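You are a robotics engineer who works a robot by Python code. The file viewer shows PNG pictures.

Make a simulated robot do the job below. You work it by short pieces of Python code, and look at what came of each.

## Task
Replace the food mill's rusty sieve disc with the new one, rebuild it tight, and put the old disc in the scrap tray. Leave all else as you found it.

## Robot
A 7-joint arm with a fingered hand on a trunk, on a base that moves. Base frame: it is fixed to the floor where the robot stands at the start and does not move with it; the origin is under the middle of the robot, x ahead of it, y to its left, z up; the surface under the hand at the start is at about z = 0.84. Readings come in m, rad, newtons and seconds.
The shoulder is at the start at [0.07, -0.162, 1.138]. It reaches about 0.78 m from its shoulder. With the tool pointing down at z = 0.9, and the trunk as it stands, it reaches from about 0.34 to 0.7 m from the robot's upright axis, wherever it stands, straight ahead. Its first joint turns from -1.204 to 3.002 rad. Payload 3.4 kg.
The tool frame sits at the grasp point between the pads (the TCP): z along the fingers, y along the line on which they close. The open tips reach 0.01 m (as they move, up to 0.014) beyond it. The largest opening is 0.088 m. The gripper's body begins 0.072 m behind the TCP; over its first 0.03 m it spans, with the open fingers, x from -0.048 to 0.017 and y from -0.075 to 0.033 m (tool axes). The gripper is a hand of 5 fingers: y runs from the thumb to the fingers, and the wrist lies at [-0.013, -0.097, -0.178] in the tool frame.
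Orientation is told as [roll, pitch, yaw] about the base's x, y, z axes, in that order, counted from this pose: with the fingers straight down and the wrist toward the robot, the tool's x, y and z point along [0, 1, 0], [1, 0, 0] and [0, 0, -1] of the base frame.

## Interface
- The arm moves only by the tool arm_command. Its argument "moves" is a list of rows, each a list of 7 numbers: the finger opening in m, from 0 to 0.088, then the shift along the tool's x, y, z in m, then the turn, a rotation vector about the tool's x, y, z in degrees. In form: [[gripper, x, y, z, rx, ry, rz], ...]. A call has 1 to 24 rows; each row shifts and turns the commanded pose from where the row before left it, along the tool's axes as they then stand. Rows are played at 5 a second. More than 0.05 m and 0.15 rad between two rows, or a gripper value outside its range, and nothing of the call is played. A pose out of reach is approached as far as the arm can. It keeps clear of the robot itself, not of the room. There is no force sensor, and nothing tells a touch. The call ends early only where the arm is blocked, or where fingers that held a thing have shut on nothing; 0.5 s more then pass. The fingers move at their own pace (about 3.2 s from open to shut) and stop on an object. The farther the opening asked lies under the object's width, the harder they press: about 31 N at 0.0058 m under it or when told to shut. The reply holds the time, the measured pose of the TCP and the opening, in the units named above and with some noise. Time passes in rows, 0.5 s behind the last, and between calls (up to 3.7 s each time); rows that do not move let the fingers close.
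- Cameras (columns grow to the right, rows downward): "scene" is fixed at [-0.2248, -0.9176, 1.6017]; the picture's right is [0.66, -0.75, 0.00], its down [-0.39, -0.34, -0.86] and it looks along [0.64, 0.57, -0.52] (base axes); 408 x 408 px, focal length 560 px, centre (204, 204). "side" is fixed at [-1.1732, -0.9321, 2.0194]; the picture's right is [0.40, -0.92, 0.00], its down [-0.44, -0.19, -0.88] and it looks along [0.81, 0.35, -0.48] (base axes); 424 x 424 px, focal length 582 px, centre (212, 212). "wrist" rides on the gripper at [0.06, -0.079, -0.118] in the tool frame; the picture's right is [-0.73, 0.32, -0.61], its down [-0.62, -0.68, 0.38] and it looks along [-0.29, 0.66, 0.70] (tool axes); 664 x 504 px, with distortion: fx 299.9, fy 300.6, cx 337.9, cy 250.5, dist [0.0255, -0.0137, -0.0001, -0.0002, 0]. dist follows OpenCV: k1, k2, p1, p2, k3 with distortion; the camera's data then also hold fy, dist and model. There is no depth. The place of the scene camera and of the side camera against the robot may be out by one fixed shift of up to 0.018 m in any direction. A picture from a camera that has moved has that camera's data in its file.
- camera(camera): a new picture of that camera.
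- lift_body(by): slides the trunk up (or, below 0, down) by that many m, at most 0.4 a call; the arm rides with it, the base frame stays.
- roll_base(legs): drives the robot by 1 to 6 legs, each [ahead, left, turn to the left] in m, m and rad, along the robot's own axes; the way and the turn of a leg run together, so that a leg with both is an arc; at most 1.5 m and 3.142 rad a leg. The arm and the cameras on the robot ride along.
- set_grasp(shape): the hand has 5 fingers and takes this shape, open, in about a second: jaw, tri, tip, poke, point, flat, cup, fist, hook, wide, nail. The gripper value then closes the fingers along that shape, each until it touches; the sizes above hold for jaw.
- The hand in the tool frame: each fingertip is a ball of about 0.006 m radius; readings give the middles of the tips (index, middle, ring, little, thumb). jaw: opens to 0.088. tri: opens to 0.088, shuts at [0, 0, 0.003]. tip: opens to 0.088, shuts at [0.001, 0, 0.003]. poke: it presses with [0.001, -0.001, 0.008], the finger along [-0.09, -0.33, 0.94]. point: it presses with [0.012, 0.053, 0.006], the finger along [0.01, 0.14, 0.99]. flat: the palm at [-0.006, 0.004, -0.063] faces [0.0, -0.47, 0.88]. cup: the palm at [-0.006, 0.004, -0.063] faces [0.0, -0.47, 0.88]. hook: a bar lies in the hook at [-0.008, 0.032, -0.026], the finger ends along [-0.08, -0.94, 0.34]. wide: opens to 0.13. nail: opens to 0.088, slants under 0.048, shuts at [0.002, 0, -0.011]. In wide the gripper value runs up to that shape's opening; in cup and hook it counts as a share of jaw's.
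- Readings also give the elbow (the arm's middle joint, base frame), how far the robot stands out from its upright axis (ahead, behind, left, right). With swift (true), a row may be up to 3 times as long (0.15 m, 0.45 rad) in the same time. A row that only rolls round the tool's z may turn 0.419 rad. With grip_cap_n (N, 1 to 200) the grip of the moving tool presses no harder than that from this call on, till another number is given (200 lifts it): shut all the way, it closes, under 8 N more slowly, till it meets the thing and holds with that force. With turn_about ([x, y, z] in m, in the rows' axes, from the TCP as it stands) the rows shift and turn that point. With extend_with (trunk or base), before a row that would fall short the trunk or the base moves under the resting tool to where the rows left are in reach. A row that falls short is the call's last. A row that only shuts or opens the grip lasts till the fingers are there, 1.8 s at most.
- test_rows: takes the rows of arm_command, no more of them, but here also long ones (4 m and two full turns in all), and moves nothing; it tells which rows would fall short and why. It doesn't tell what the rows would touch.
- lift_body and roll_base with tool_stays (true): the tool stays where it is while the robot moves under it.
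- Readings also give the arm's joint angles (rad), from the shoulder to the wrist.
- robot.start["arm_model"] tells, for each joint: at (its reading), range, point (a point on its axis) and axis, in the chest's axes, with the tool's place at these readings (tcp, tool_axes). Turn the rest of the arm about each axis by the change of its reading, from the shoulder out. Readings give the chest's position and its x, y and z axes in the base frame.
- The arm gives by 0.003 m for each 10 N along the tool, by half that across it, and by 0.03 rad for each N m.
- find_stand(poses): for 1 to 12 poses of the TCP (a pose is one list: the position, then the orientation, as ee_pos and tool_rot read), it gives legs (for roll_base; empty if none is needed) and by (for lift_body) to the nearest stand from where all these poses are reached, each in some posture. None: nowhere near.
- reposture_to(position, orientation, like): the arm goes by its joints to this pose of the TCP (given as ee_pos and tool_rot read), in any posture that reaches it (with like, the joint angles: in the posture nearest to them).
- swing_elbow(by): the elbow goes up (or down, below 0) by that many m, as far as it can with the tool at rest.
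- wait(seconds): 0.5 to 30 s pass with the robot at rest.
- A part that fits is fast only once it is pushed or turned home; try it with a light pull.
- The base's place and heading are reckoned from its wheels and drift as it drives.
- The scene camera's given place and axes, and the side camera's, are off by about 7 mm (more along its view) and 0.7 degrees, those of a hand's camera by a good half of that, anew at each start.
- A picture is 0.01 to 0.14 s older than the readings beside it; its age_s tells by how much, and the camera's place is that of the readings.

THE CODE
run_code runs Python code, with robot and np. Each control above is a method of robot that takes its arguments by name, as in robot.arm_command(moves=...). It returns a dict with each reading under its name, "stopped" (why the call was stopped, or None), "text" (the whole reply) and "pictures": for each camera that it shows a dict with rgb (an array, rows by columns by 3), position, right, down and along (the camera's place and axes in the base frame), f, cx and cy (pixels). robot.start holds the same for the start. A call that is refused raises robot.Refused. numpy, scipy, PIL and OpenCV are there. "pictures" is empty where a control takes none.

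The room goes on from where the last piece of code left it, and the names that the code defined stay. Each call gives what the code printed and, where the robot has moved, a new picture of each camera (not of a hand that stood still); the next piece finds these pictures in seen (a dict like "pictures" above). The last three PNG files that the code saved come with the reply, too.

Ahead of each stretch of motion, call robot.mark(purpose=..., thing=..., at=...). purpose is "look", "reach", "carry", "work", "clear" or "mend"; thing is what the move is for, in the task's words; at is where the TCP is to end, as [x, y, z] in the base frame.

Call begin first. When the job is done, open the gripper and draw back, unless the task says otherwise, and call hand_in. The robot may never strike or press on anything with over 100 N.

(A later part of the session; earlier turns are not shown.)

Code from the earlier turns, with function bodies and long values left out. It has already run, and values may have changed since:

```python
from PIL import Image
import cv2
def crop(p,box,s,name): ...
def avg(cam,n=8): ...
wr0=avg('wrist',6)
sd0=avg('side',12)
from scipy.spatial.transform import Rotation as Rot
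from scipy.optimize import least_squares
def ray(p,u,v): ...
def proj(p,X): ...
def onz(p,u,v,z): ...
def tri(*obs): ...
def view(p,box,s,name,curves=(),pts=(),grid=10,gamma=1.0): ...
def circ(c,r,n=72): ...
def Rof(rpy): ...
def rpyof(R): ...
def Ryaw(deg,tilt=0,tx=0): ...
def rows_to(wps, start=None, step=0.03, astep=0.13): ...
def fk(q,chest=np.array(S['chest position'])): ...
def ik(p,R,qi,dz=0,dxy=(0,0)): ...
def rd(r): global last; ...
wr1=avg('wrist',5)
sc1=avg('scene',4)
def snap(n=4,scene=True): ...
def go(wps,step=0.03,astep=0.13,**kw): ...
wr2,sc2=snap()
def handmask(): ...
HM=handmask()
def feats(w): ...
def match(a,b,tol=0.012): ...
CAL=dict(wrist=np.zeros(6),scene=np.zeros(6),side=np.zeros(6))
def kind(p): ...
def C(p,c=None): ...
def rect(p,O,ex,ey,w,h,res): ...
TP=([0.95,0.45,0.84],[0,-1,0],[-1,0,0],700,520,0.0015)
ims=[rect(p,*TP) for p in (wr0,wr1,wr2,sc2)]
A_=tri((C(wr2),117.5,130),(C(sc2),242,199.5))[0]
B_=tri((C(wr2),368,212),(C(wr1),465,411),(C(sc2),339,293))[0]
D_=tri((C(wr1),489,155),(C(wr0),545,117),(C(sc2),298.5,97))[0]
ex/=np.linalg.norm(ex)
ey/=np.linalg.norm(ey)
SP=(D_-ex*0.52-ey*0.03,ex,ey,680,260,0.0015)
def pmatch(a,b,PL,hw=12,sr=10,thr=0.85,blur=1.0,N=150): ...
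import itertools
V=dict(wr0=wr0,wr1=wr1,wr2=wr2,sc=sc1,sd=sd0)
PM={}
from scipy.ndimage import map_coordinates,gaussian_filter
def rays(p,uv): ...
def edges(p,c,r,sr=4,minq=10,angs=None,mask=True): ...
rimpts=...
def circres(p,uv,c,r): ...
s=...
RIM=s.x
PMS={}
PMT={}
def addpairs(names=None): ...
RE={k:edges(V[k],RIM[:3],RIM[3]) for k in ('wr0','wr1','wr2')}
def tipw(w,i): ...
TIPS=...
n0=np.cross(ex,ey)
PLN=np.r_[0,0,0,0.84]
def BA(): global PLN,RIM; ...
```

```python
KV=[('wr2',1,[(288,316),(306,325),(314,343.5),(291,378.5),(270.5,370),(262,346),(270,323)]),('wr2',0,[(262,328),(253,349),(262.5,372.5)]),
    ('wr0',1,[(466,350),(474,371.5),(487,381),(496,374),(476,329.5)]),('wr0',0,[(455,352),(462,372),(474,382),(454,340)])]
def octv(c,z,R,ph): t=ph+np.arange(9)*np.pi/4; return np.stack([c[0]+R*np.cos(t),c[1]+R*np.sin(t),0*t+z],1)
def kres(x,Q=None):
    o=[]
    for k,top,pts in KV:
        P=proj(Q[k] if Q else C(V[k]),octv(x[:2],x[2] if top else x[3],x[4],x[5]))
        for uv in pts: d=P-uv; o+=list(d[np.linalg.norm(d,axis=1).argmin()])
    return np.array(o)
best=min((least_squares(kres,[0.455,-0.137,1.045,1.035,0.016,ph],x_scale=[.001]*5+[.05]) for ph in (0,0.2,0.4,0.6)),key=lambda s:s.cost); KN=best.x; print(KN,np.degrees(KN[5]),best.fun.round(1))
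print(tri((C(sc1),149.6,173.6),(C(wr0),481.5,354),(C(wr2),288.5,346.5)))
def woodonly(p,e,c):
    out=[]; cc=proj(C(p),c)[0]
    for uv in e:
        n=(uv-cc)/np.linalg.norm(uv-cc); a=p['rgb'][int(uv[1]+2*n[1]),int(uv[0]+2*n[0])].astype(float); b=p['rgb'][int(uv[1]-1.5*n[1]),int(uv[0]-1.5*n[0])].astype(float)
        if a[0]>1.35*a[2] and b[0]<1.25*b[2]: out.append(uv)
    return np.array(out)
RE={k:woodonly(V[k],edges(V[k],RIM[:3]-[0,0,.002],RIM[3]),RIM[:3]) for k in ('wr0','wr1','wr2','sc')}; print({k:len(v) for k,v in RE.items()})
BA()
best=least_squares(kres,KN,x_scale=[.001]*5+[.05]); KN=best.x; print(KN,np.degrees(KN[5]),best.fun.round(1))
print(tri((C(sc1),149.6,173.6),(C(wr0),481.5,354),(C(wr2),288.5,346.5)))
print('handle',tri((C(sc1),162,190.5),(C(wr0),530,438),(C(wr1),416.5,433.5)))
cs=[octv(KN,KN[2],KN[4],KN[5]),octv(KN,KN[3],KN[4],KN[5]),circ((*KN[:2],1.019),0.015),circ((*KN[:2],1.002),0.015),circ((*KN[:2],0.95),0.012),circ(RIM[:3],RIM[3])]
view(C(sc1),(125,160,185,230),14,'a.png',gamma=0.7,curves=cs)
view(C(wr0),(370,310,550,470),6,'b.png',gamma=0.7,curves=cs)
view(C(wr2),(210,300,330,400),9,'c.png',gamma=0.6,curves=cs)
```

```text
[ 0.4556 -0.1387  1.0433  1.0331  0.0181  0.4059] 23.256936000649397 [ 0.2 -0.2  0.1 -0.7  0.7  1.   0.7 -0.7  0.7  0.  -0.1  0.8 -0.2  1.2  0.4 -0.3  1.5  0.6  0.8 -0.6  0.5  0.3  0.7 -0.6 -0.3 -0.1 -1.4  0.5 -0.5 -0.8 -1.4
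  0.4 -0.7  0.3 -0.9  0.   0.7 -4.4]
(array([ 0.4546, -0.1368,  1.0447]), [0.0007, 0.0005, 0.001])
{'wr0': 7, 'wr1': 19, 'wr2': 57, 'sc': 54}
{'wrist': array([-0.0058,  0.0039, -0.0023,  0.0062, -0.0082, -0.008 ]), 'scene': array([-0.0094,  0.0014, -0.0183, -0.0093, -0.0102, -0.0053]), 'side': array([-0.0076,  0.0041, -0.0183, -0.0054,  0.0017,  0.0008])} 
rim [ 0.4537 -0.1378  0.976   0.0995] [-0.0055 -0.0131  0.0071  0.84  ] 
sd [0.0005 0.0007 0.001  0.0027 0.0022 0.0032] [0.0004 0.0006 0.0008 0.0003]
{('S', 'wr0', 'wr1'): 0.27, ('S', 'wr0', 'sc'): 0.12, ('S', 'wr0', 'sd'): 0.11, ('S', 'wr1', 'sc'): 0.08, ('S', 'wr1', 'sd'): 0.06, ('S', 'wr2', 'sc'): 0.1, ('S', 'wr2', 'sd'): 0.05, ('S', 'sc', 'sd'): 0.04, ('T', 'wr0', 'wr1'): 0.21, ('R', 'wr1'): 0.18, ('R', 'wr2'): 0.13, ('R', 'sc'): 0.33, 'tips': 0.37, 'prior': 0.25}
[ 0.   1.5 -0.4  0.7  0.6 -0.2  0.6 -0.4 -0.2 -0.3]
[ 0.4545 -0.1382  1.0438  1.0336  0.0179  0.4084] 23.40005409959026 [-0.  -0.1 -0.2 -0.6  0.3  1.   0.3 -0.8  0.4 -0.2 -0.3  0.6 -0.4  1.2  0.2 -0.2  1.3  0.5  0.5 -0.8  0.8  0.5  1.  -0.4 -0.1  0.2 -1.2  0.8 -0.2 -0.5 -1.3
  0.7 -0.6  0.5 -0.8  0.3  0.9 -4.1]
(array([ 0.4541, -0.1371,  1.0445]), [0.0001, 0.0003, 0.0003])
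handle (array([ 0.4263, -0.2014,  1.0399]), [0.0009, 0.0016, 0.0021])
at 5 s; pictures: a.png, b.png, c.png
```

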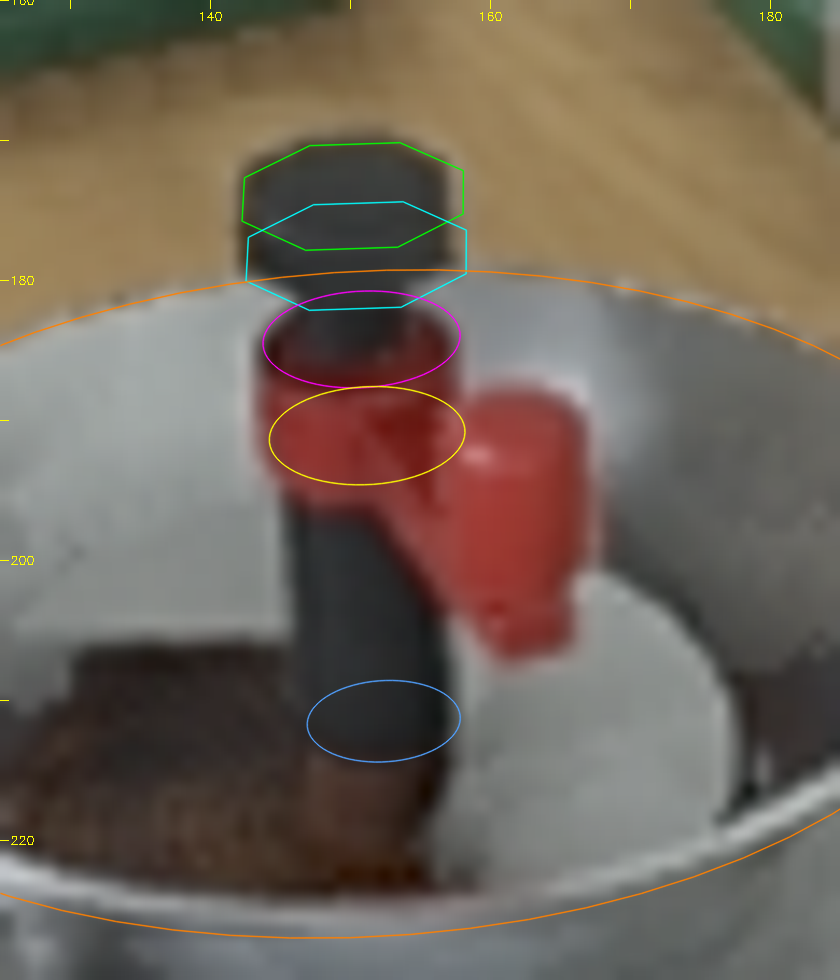

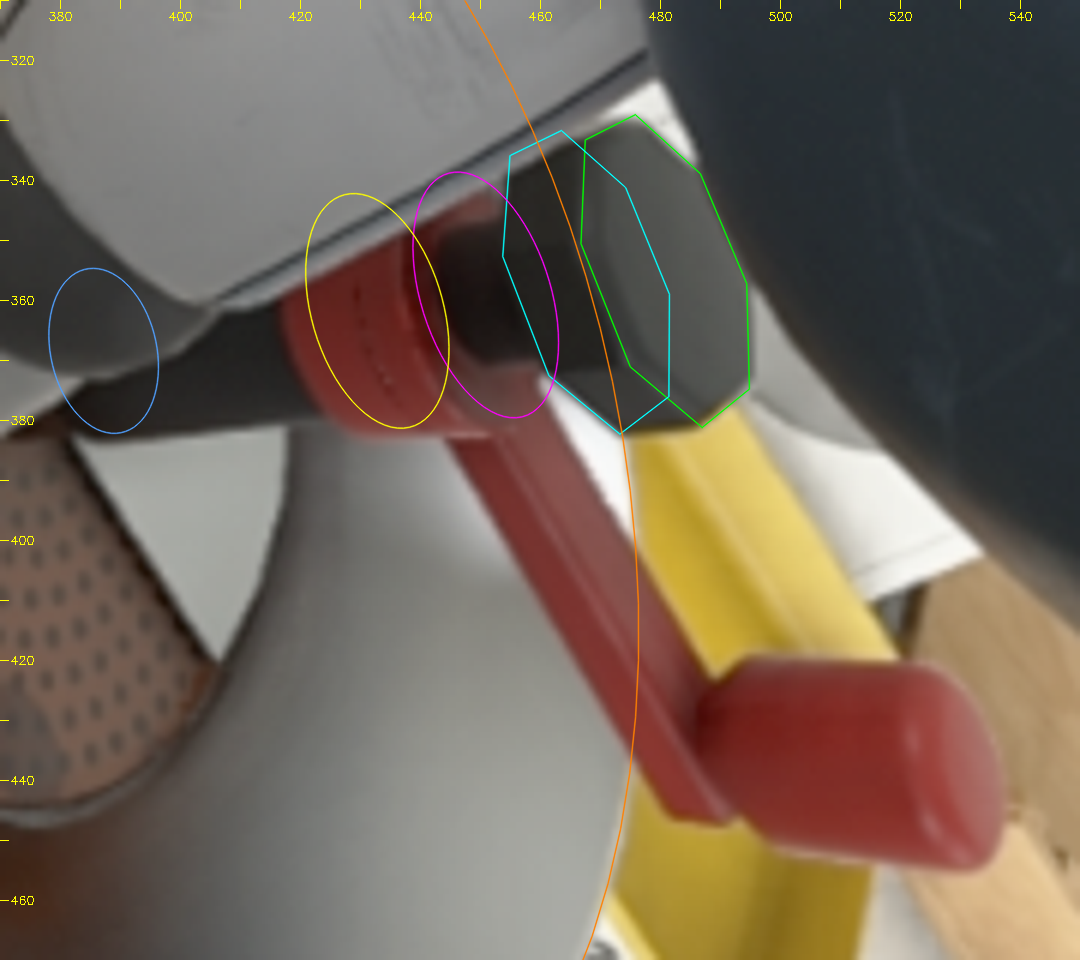

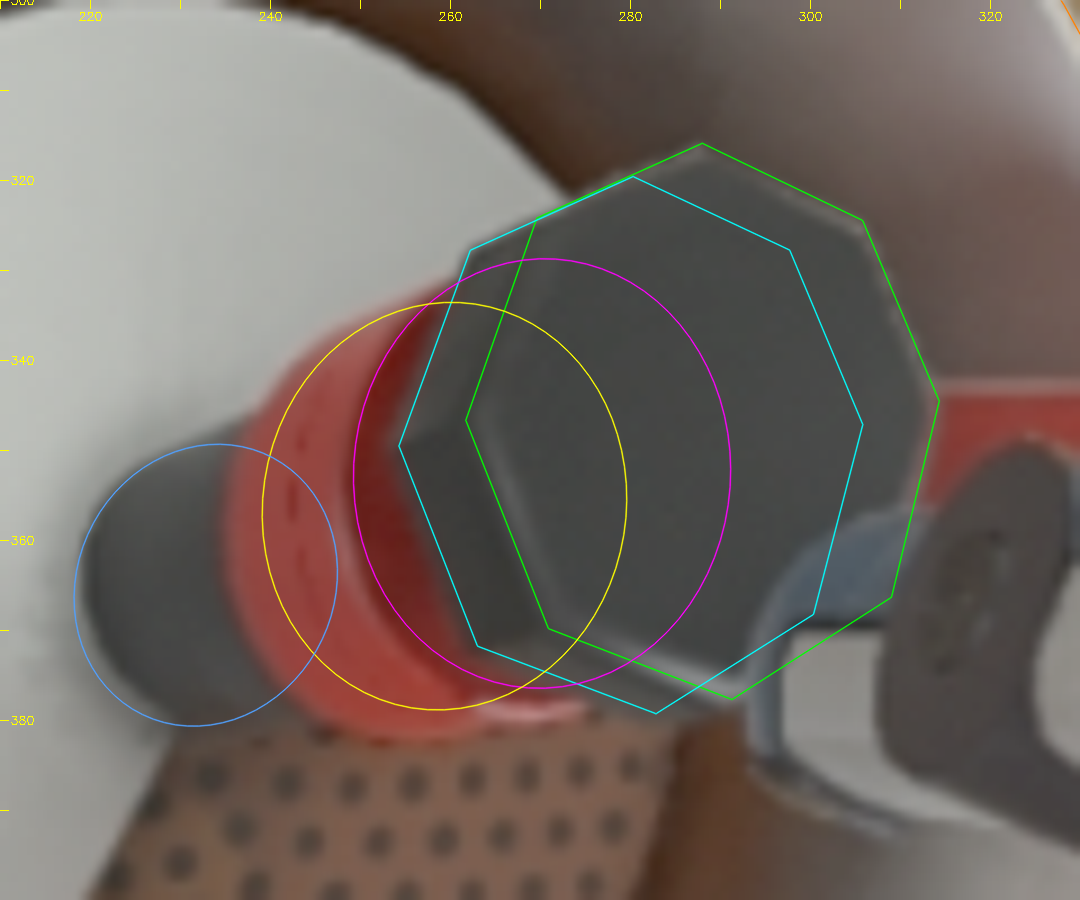

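```python
AXY=np.array([0.4540,-0.1377])
def A(z,d=(0,0)): return np.array([AXY[0]+d[0],AXY[1]+d[1],z])
rows,_=rows_to([(A(1.062),Ryaw(-44),0.052),(A(1.0405),None,None)],step=1,astep=3)
print(robot.test_rows(moves=rows+[[0.05,0,0,0,0,0,-15]]*14)['text'])
robot.mark(purpose='reach',thing='black knob of the food mill',at=list(A(1.0405)))
r=go([(A(1.062),Ryaw(-44),0.052,0.02),(A(1.0405),None,None,0.011),(None,None,0.0)],grip_cap_n=28)
print(r['text'])
wr3,sc3=snap()
cs=[octv(KN,KN[2],KN[4],KN[5]),octv(KN,KN[3],KN[4],KN[5]),circ(RIM[:3],RIM[3])]
view(C(sc3),(115,140,195,230),11,'a.png',gamma=0.7,curves=cs)
view(C(wr3),(240,230,400,390),6,'c.png',gamma=0.6,curves=cs)
```

```text
would fall short: row 16 (row 16: joint 3, 6 at its end (1 is at the shoulder); short by 0.002 m and 0.14 rad; the last pose is in reach with the trunk moved by 0.05 m; with extend_with the robot looks for a place from which the rows are in reach)
fingertips at the last pose, as now bent (base frame): [[0.414, -0.134, 1.038], [0.417, -0.12, 1.038], [0.464, -0.118, 1.087], [0.467, -0.109, 1.092], [0.491, -0.146, 1.039]]
t 8.4 stopped None pos [0.4544, -0.1383, 1.0422] rpy [  0.1   0.1 -44.1] w 0.0261
   err mm [ 0.4 -0.6  1.7] deg [ 0.12  0.04 -0.06]
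time: 8.4
ee_pos: [0.4544, -0.1383, 1.0422]
tool_rot: [0.001, 0.002, -0.769]
width: 0.0261
shape: tri
fingertips: [[0.0065, 0.0196, 0.0031], [-0.0084, 0.0192, 0.0031], [-0.0199, -0.0061, -0.0528], [-0.0306, -0.004, -0.0578], [-0.0007, -0.0211, 0.0022]]
joint angles: [2.232, 0.375, -2.47, 2.185, 1.295, -1.225, 2.487]
elbow: [0.3169, -0.2579, 1.4017]
joints allow a turn about the tool's z of: [1.047, -1.396]
trunk travel left (down, up): [-0.724, 0.216]
robot x, y, heading: [-0.0015, -0.0001, -0.001]
stands out: [0.494, 0.261, 0.261, 0.331]
chest position: [0.0014, -0.0025, 1.2388]
chest axes: [[1.0, -0.0001, -0.0008], [0.0001, 1.0, 0.0016], [0.0008, -0.0016, 1.0]]
at 8 s; pictures: scene, wrist, side, a.png, c.png
```

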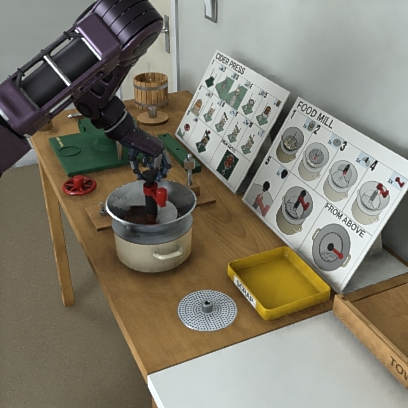

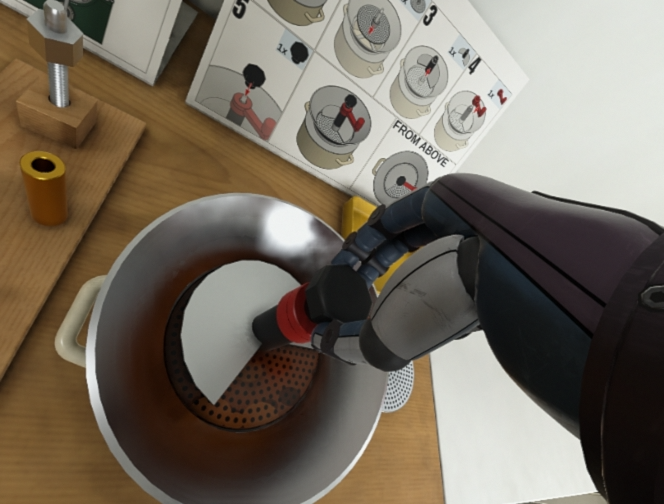

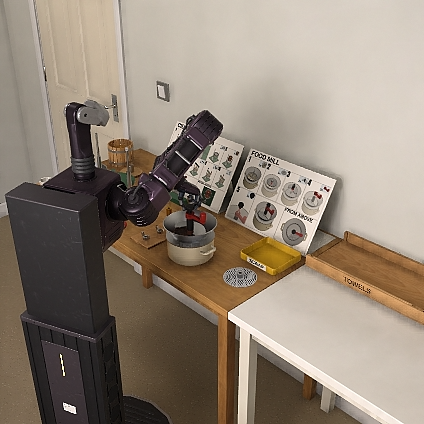

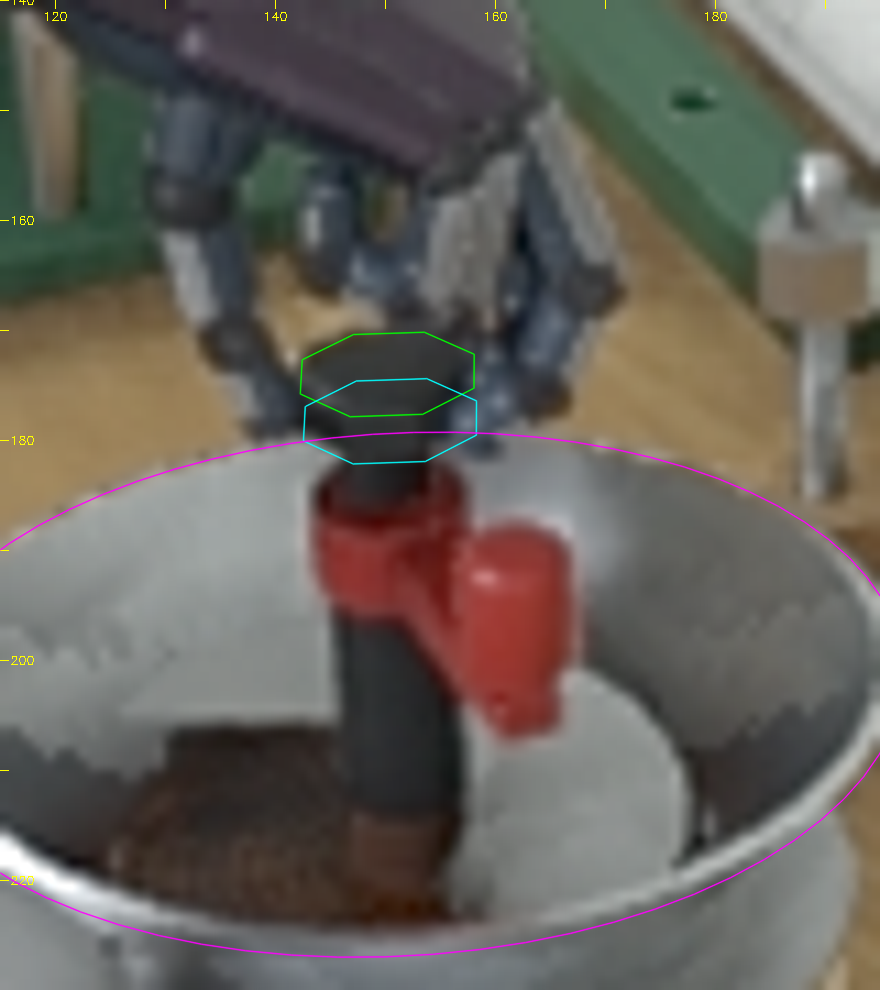

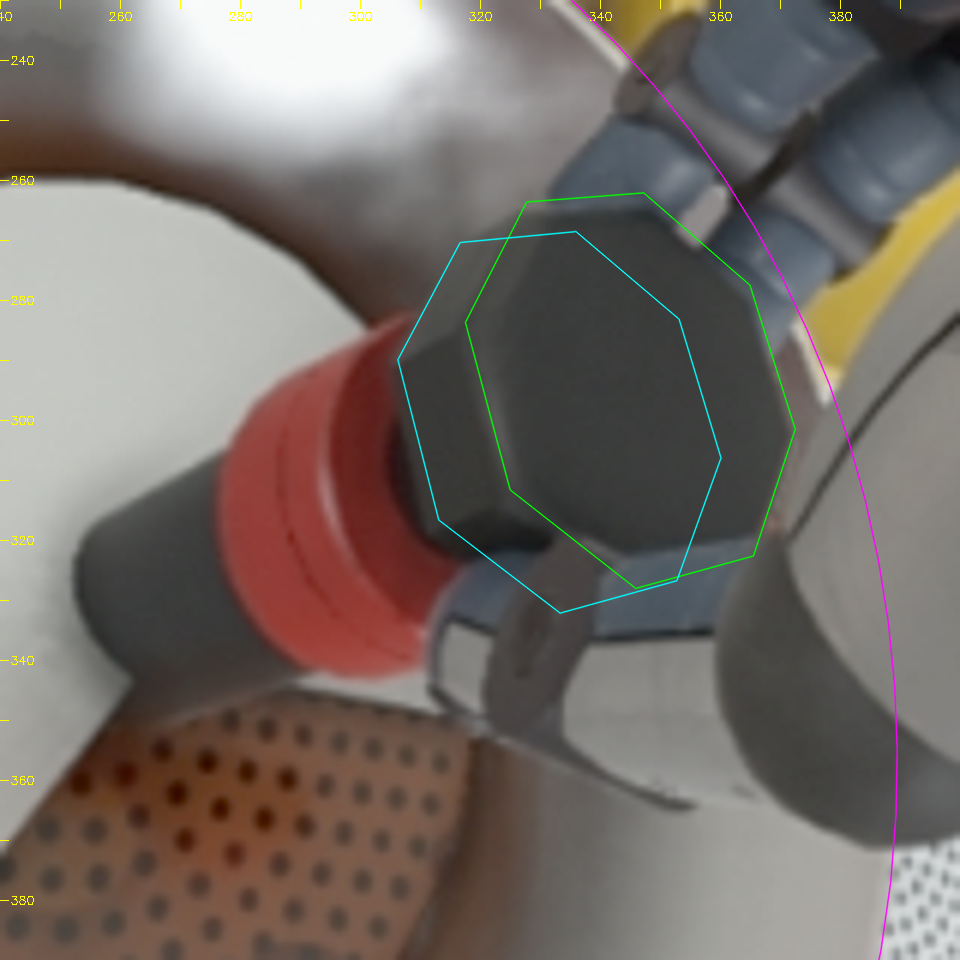

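```python
robot.mark(purpose='work',thing='black knob of the food mill (unscrew)',at=list(A(1.0415)))
r=go([(A(1.0415),Ryaw(16),0.0)],astep=0.18)
print(r['fingertips'],r['joint angles'])
wr4,sc4=snap()
view(C(sc4),(95,140,205,280),7,'a.png',gamma=0.7,curves=cs)
view(C(wr4),(240,230,400,390),6,'c.png',gamma=0.6,curves=[octv(KN,KN[2],KN[4],KN[5]+np.radians(60)),octv(KN,KN[3],KN[4],KN[5]+np.radians(60)),circ(RIM[:3],RIM[3])])
```

```text
t 10.1 stopped None pos [0.4539, -0.138, 1.0408] rpy [-0.2 -0.2 15.8] w 0.0233
   err mm [-0.1 -0.3 -0.7] deg [-0.1  -0.27 -0.19]
[[0.0084, 0.0201, 0.003], [-0.0068, 0.0199, 0.003], [-0.0212, -0.0034, -0.0547], [-0.0306, -0.0047, -0.0584], [-0.0028, -0.0217, 0.0018]] [2.011, 0.944, -2.18, 2.279, 0.939, -0.942, 1.302]
at 10 s; pictures: scene, wrist, side, a.png, c.png
```

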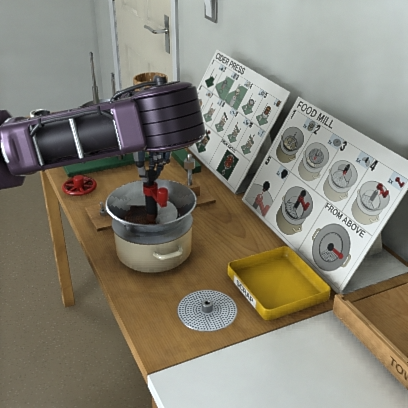

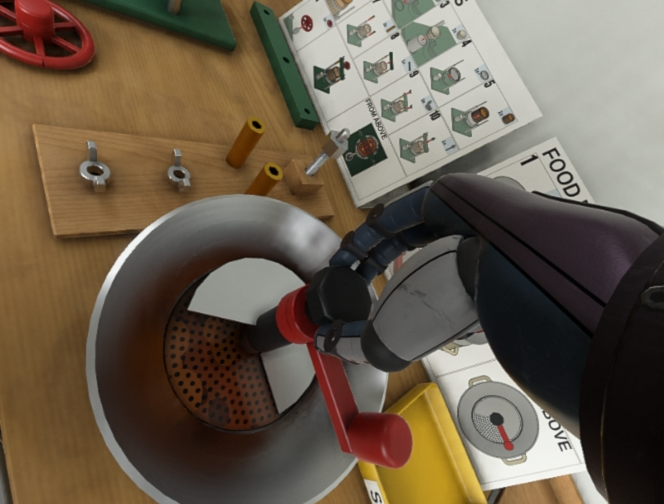

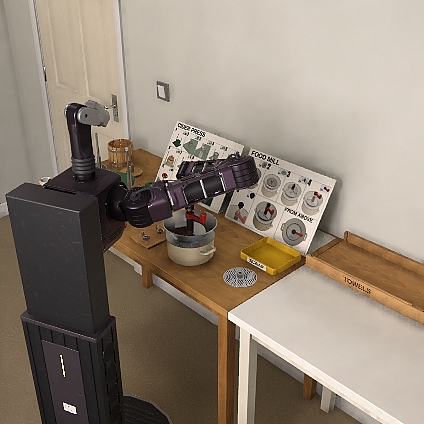

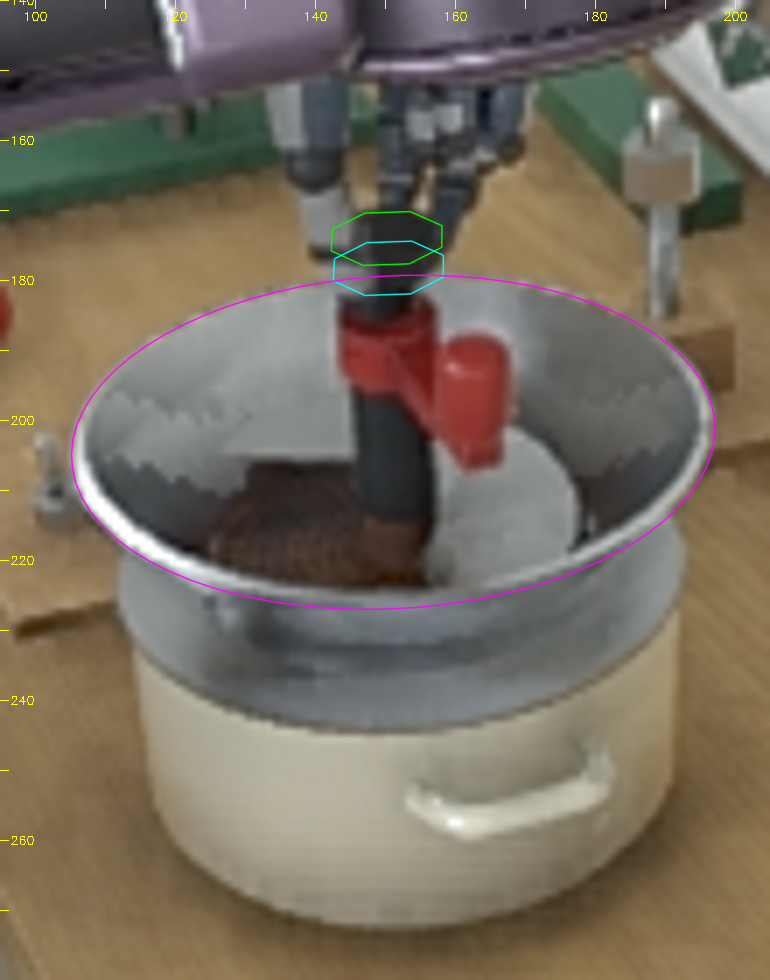

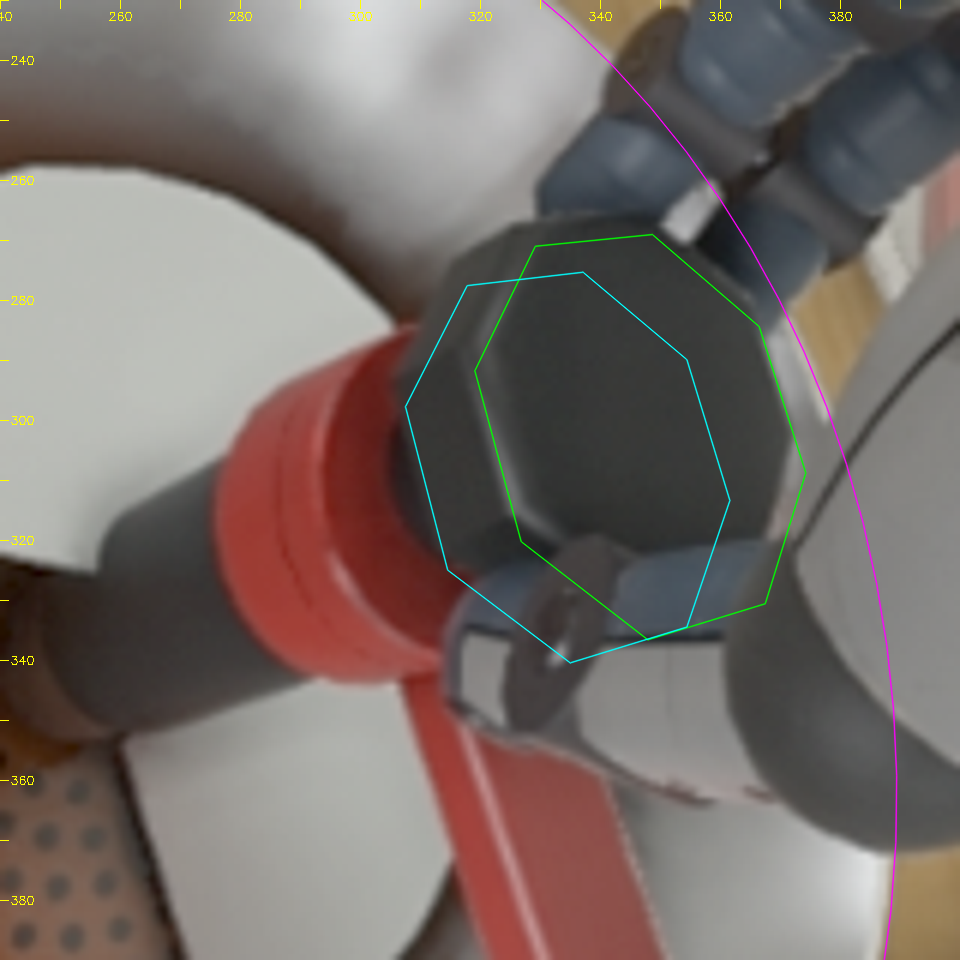

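```python
r=go([(A(1.0420),Ryaw(76),0.0),(A(1.0425),Ryaw(136),0.0)],astep=0.2)
print(r['text'])
wr5,sc5=snap()
for w in (wr0,wr1,wr2,wr3,wr4,wr5):
    Rc=np.array([w['right'],w['down'],w['along']]).T
    print(w['tR'].T@(w['position']-w['tp']),(w['tR'].T@Rc).T.ravel())
view(C(sc5),(95,140,205,280),7,'a.png',gamma=0.7,curves=cs)
view(C(wr5),(240,230,400,390),6,'c.png',gamma=0.6,curves=cs)
```

```text
t 13.1 stopped None pos [0.4545, -0.1371, 1.0419] rpy [ -0.1   0.1 136. ] w 0.0225
   err mm [ 0.5  0.6 -0.6] deg [ 0.04 -0.12 -0.04]
time: 13.1
ee_pos: [0.4545, -0.1371, 1.0419]
tool_rot: [-0.002, 0.001, 2.373]
width: 0.0225
shape: tri
fingertips: [[0.0078, 0.02, 0.0026], [-0.0096, 0.0183, 0.003], [-0.0212, -0.0034, -0.0547], [-0.0314, -0.004, -0.0594], [0.0014, -0.0208, 0.0017]]
joint angles: [1.792, 0.691, -1.995, 1.471, 2.424, -1.415, -1.798]
elbow: [0.3223, -0.3374, 1.2816]
joints allow a turn about the tool's z of: [1.396, -0.349]
trunk travel left (down, up): [-0.724, 0.216]
robot x, y, heading: [-0.0015, -0.0001, -0.001]
stands out: [0.591, 0.261, 0.261, 0.415]
chest position: [0.0013, -0.0022, 1.2379]
chest axes: [[1.0, 0.0, -0.0019], [0.0, 1.0, 0.0015], [0.0019, -0.0015, 1.0]]
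[ 0.0606 -0.0802 -0.1191] [-0.7255  0.3212 -0.6088 -0.6223 -0.6837  0.3811 -0.2938  0.6554  0.6959]
[ 0.0606 -0.0796 -0.119 ] [-0.7264  0.3231 -0.6066 -0.623  -0.6825  0.3824 -0.2904  0.6557  0.697 ]
[ 0.0589 -0.0781 -0.1202] [-0.7265  0.3241 -0.606  -0.6233 -0.6821  0.3825 -0.2894  0.6556  0.6975]
[ 0.0575 -0.0818 -0.1183] [-0.7266  0.3239 -0.606  -0.6235 -0.6814  0.3833 -0.2887  0.6563  0.697 ]
[ 0.0593 -0.0781 -0.1194] [-0.7274  0.3229 -0.6056 -0.6227 -0.6813  0.3847 -0.2884  0.6569  0.6966]
[ 0.0587 -0.0795 -0.1191] [-0.7255  0.3236 -0.6074 -0.625  -0.6794  0.3845 -0.2882  0.6586  0.6952]
at 13 s; pictures: scene, wrist, side, a.png, c.png
```

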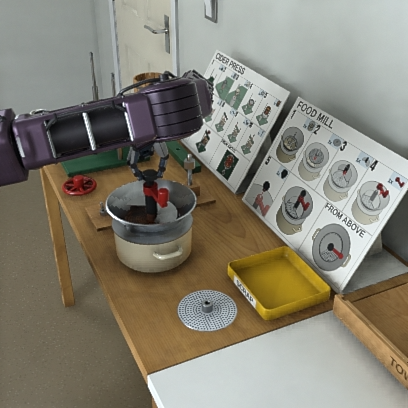

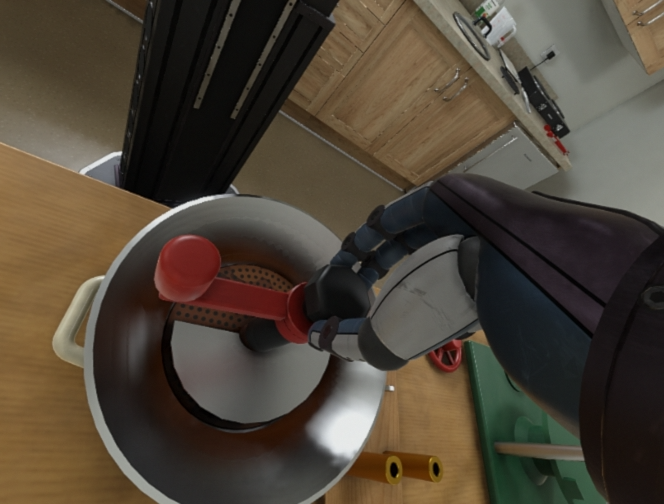

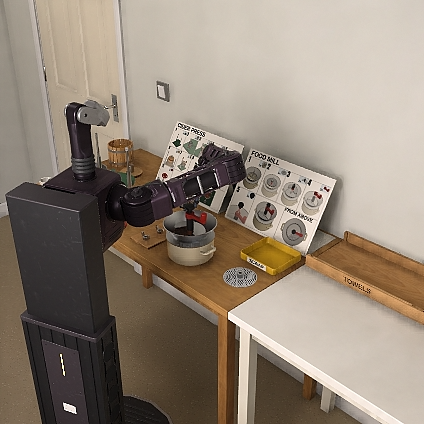

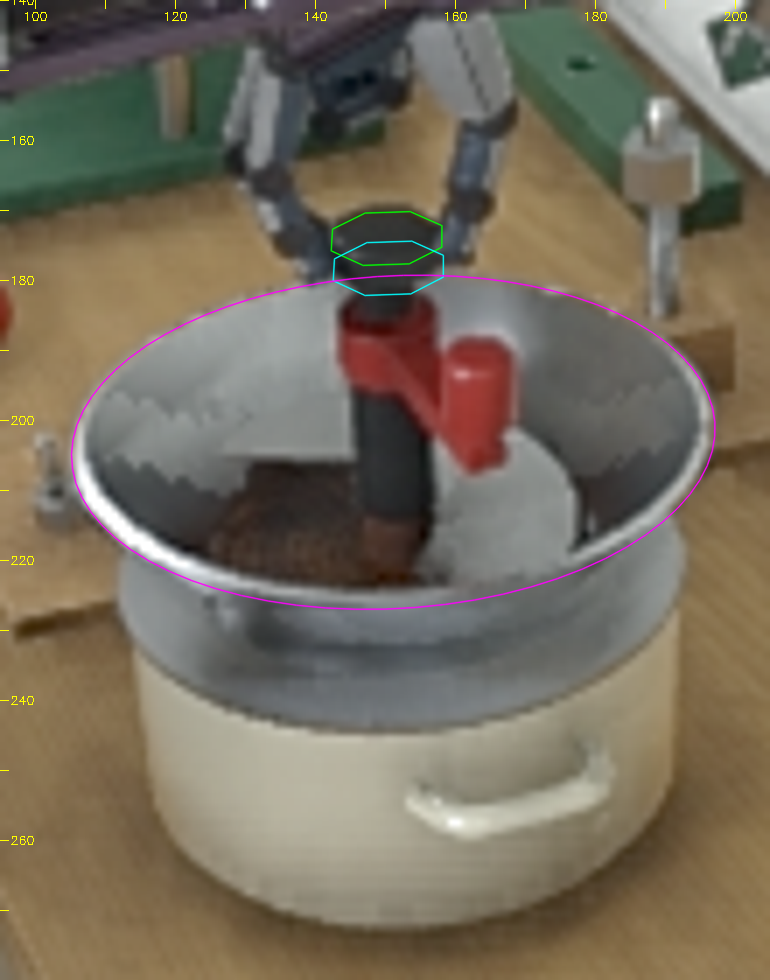

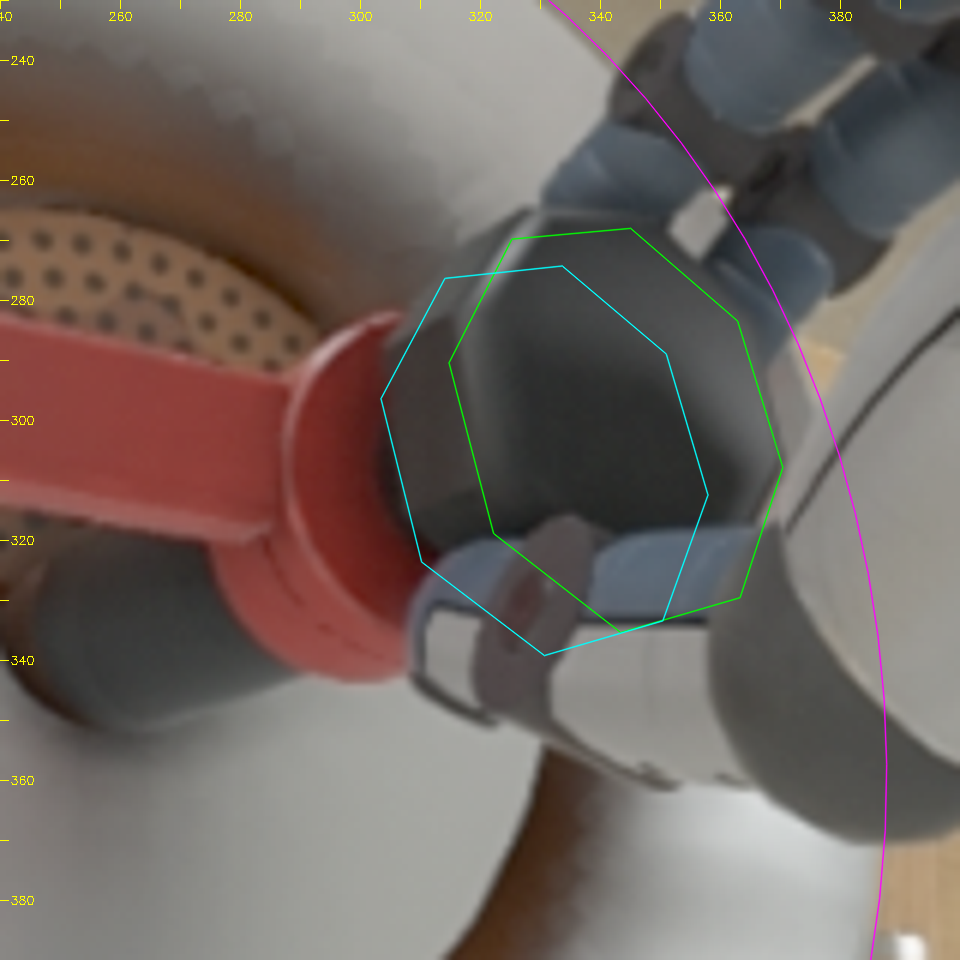

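```python
WP=np.mean([w['tR'].T@(w['position']-w['tp']) for w in (wr0,wr1,wr2,wr3,wr4,wr5)],0)
WR=Rot.from_matrix([w['tR'].T@np.array([w['right'],w['down'],w['along']]).T for w in (wr0,wr1,wr2,wr3,wr4,wr5)]).mean().as_matrix()
def C(p,c=None,dv=None):
    if c is None: c=CAL[kind(p)]
    if 'tp' in p:
        if dv is None: dv=p.get('dv',np.zeros(6))
        tR=Rot.from_rotvec(dv[3:]).as_matrix()@p['tR']; Rc=tR@WR; pos=p['tp']+dv[:3]+tR@WP
    else:
        Rc=np.array([p['right'],p['down'],p['along']]).T; U,_,Vt=np.linalg.svd(Rc); Rc=U@Vt; pos=np.array(p['position'])
    q=dict(p); q['position']=pos+Rc@c[:3]; R2=Rc@Rot.from_rotvec(c[3:]).as_matrix()
    q['right'],q['down'],q['along']=R2.T; return q
robot.mark(purpose='work',thing='black knob of the food mill (light pull)',at=list(A(1.0465)))
r=go([(A(1.0465),None,0.0,0.002)]); print(r['fingertips'])
wr6,sc6=snap()
def pair(a,b,box,s,name,gamma=0.6):
    view(C(a),box,s,'t1.png',gamma=gamma); view(C(b),box,s,'t2.png',gamma=gamma)
    im=np.hstack([np.array(Image.open('t1.png')),np.array(Image.open('t2.png'))]); import os; os.remove('t1.png'); os.remove('t2.png'); Image.fromarray(im).save(name)
pair(wr5,wr6,(260,240,390,370),5,'a.png'); pair(sc5,sc6,(120,150,180,280),8,'b.png')
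```

```text
t 13.9 stopped None pos [0.4542, -0.1368, 1.0423] rpy [  0.2   0.1 135.8] w 0.0225
   err mm [ 0.2  0.9 -4.2] deg [-0.16  0.08 -0.15]
[[0.0059, 0.0201, 0.0033], [-0.0091, 0.0186, 0.0033], [-0.0212, -0.0034, -0.0547], [-0.0314, -0.004, -0.0594], [0.0003, -0.0206, 0.0021]]
at 14 s; pictures: scene, wrist, side, a.png, b.png
```

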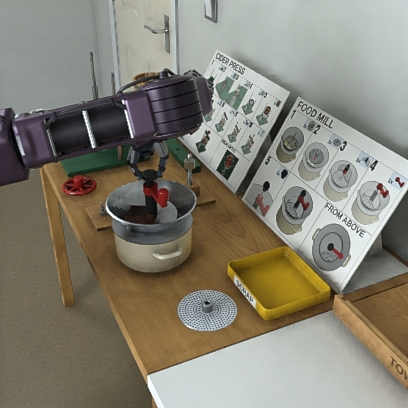

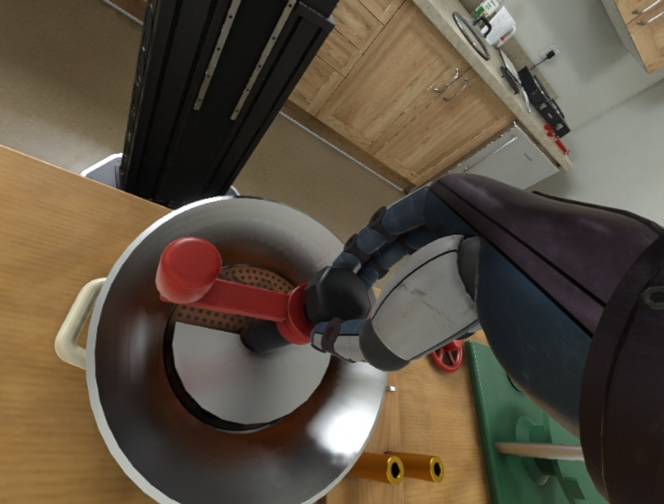

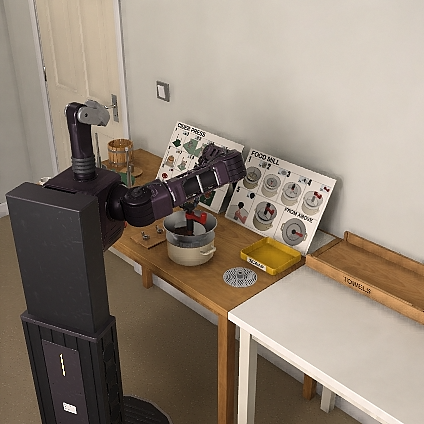

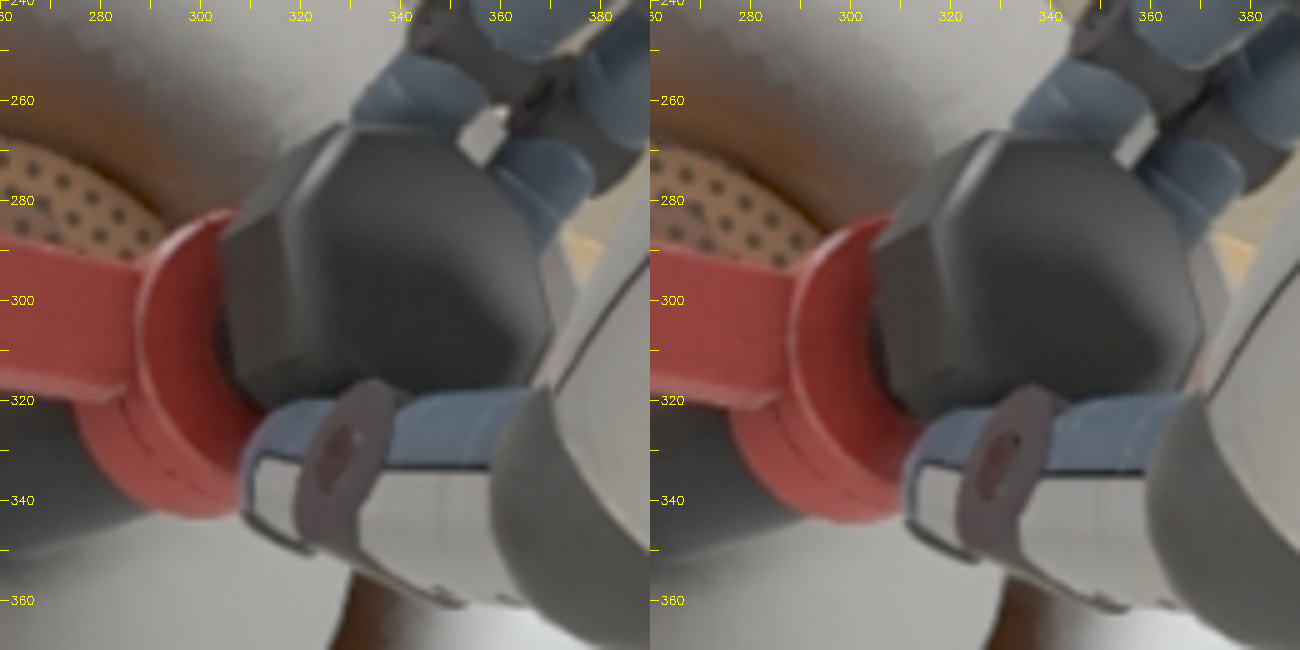

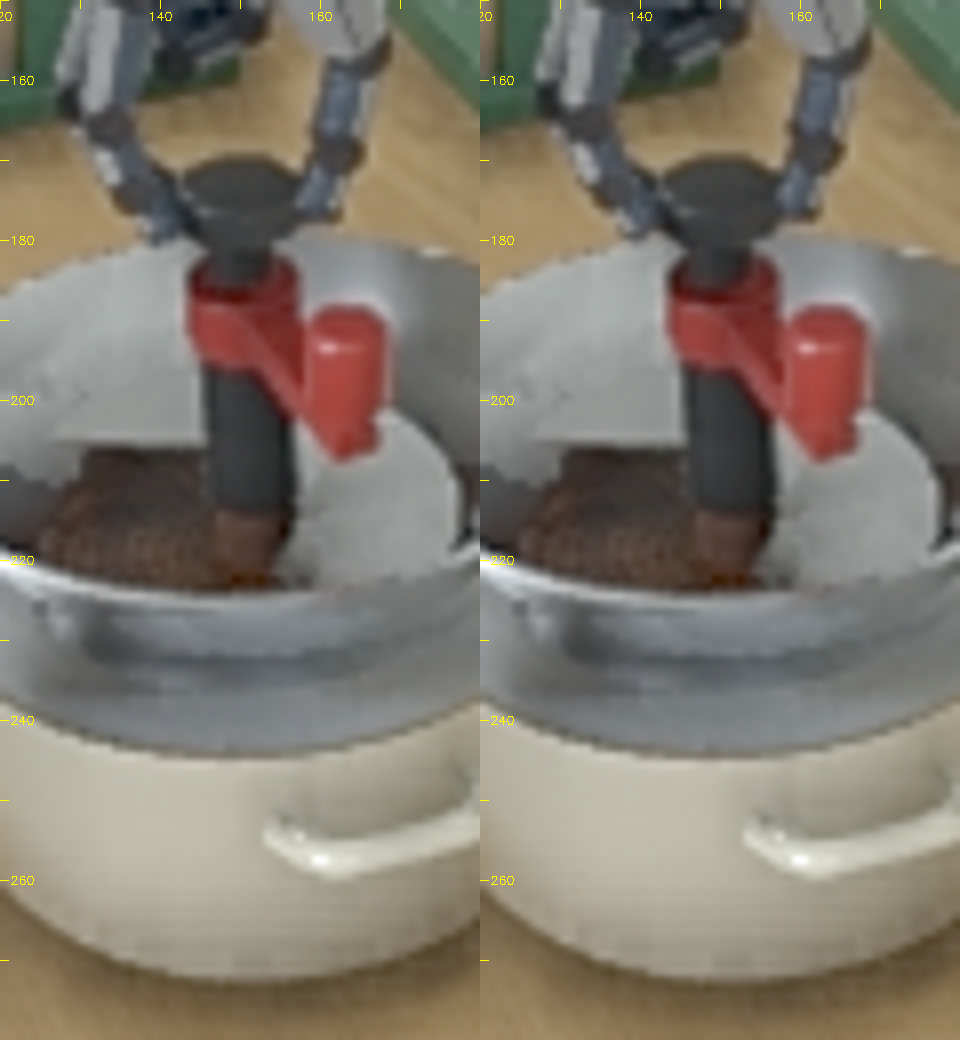

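```python
robot.mark(purpose='work',thing='black knob of the food mill (unscrew)',at=list(A(1.0415)))
r=go([(A(1.0415),None,0.052),(None,None,0.052),(None,None,0.052),(None,None,0.052),(None,None,0.052),(None,Ryaw(46),None),(None,Ryaw(-44),None)],astep=0.265)
print(r['text'])
wr7,sc7=snap(6)
pair(wr3,wr7,(260,240,390,370),5,'a.png'); pair(sc1,sc7,(130,160,175,210),14,'b.png')
```

```text
t 17.9 stopped None pos [0.4542, -0.1384, 1.0419] rpy [ -0.1  -0.1 -44.2] w 0.0518
   err mm [ 0.2 -0.7  0.4] deg [-0.16 -0.   -0.18]
time: 17.9
ee_pos: [0.4542, -0.1384, 1.0419]
tool_rot: [-0.002, -0.002, -0.771]
width: 0.0518
shape: tri
fingertips: [[0.0079, 0.0319, 0.0046], [-0.0068, 0.0319, 0.0031], [-0.0209, -0.0045, -0.0463], [-0.0306, -0.0073, -0.052], [-0.0002, -0.0329, 0.0017]]
joint angles: [2.103, 0.497, -2.285, 2.183, 1.246, -1.426, 2.424]
elbow: [0.3222, -0.2887, 1.3657]
joints allow a turn about the tool's z of: [1.047, -1.396]
trunk travel left (down, up): [-0.724, 0.216]
robot x, y, heading: [-0.0015, -0.0001, -0.001]
stands out: [0.498, 0.261, 0.261, 0.364]
chest position: [0.001, -0.0016, 1.2375]
chest axes: [[1.0, -0.0001, -0.0007], [0.0001, 1.0, 0.0019], [0.0007, -0.0019, 1.0]]
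at 18 s; pictures: scene, wrist, side, a.png, b.png
```

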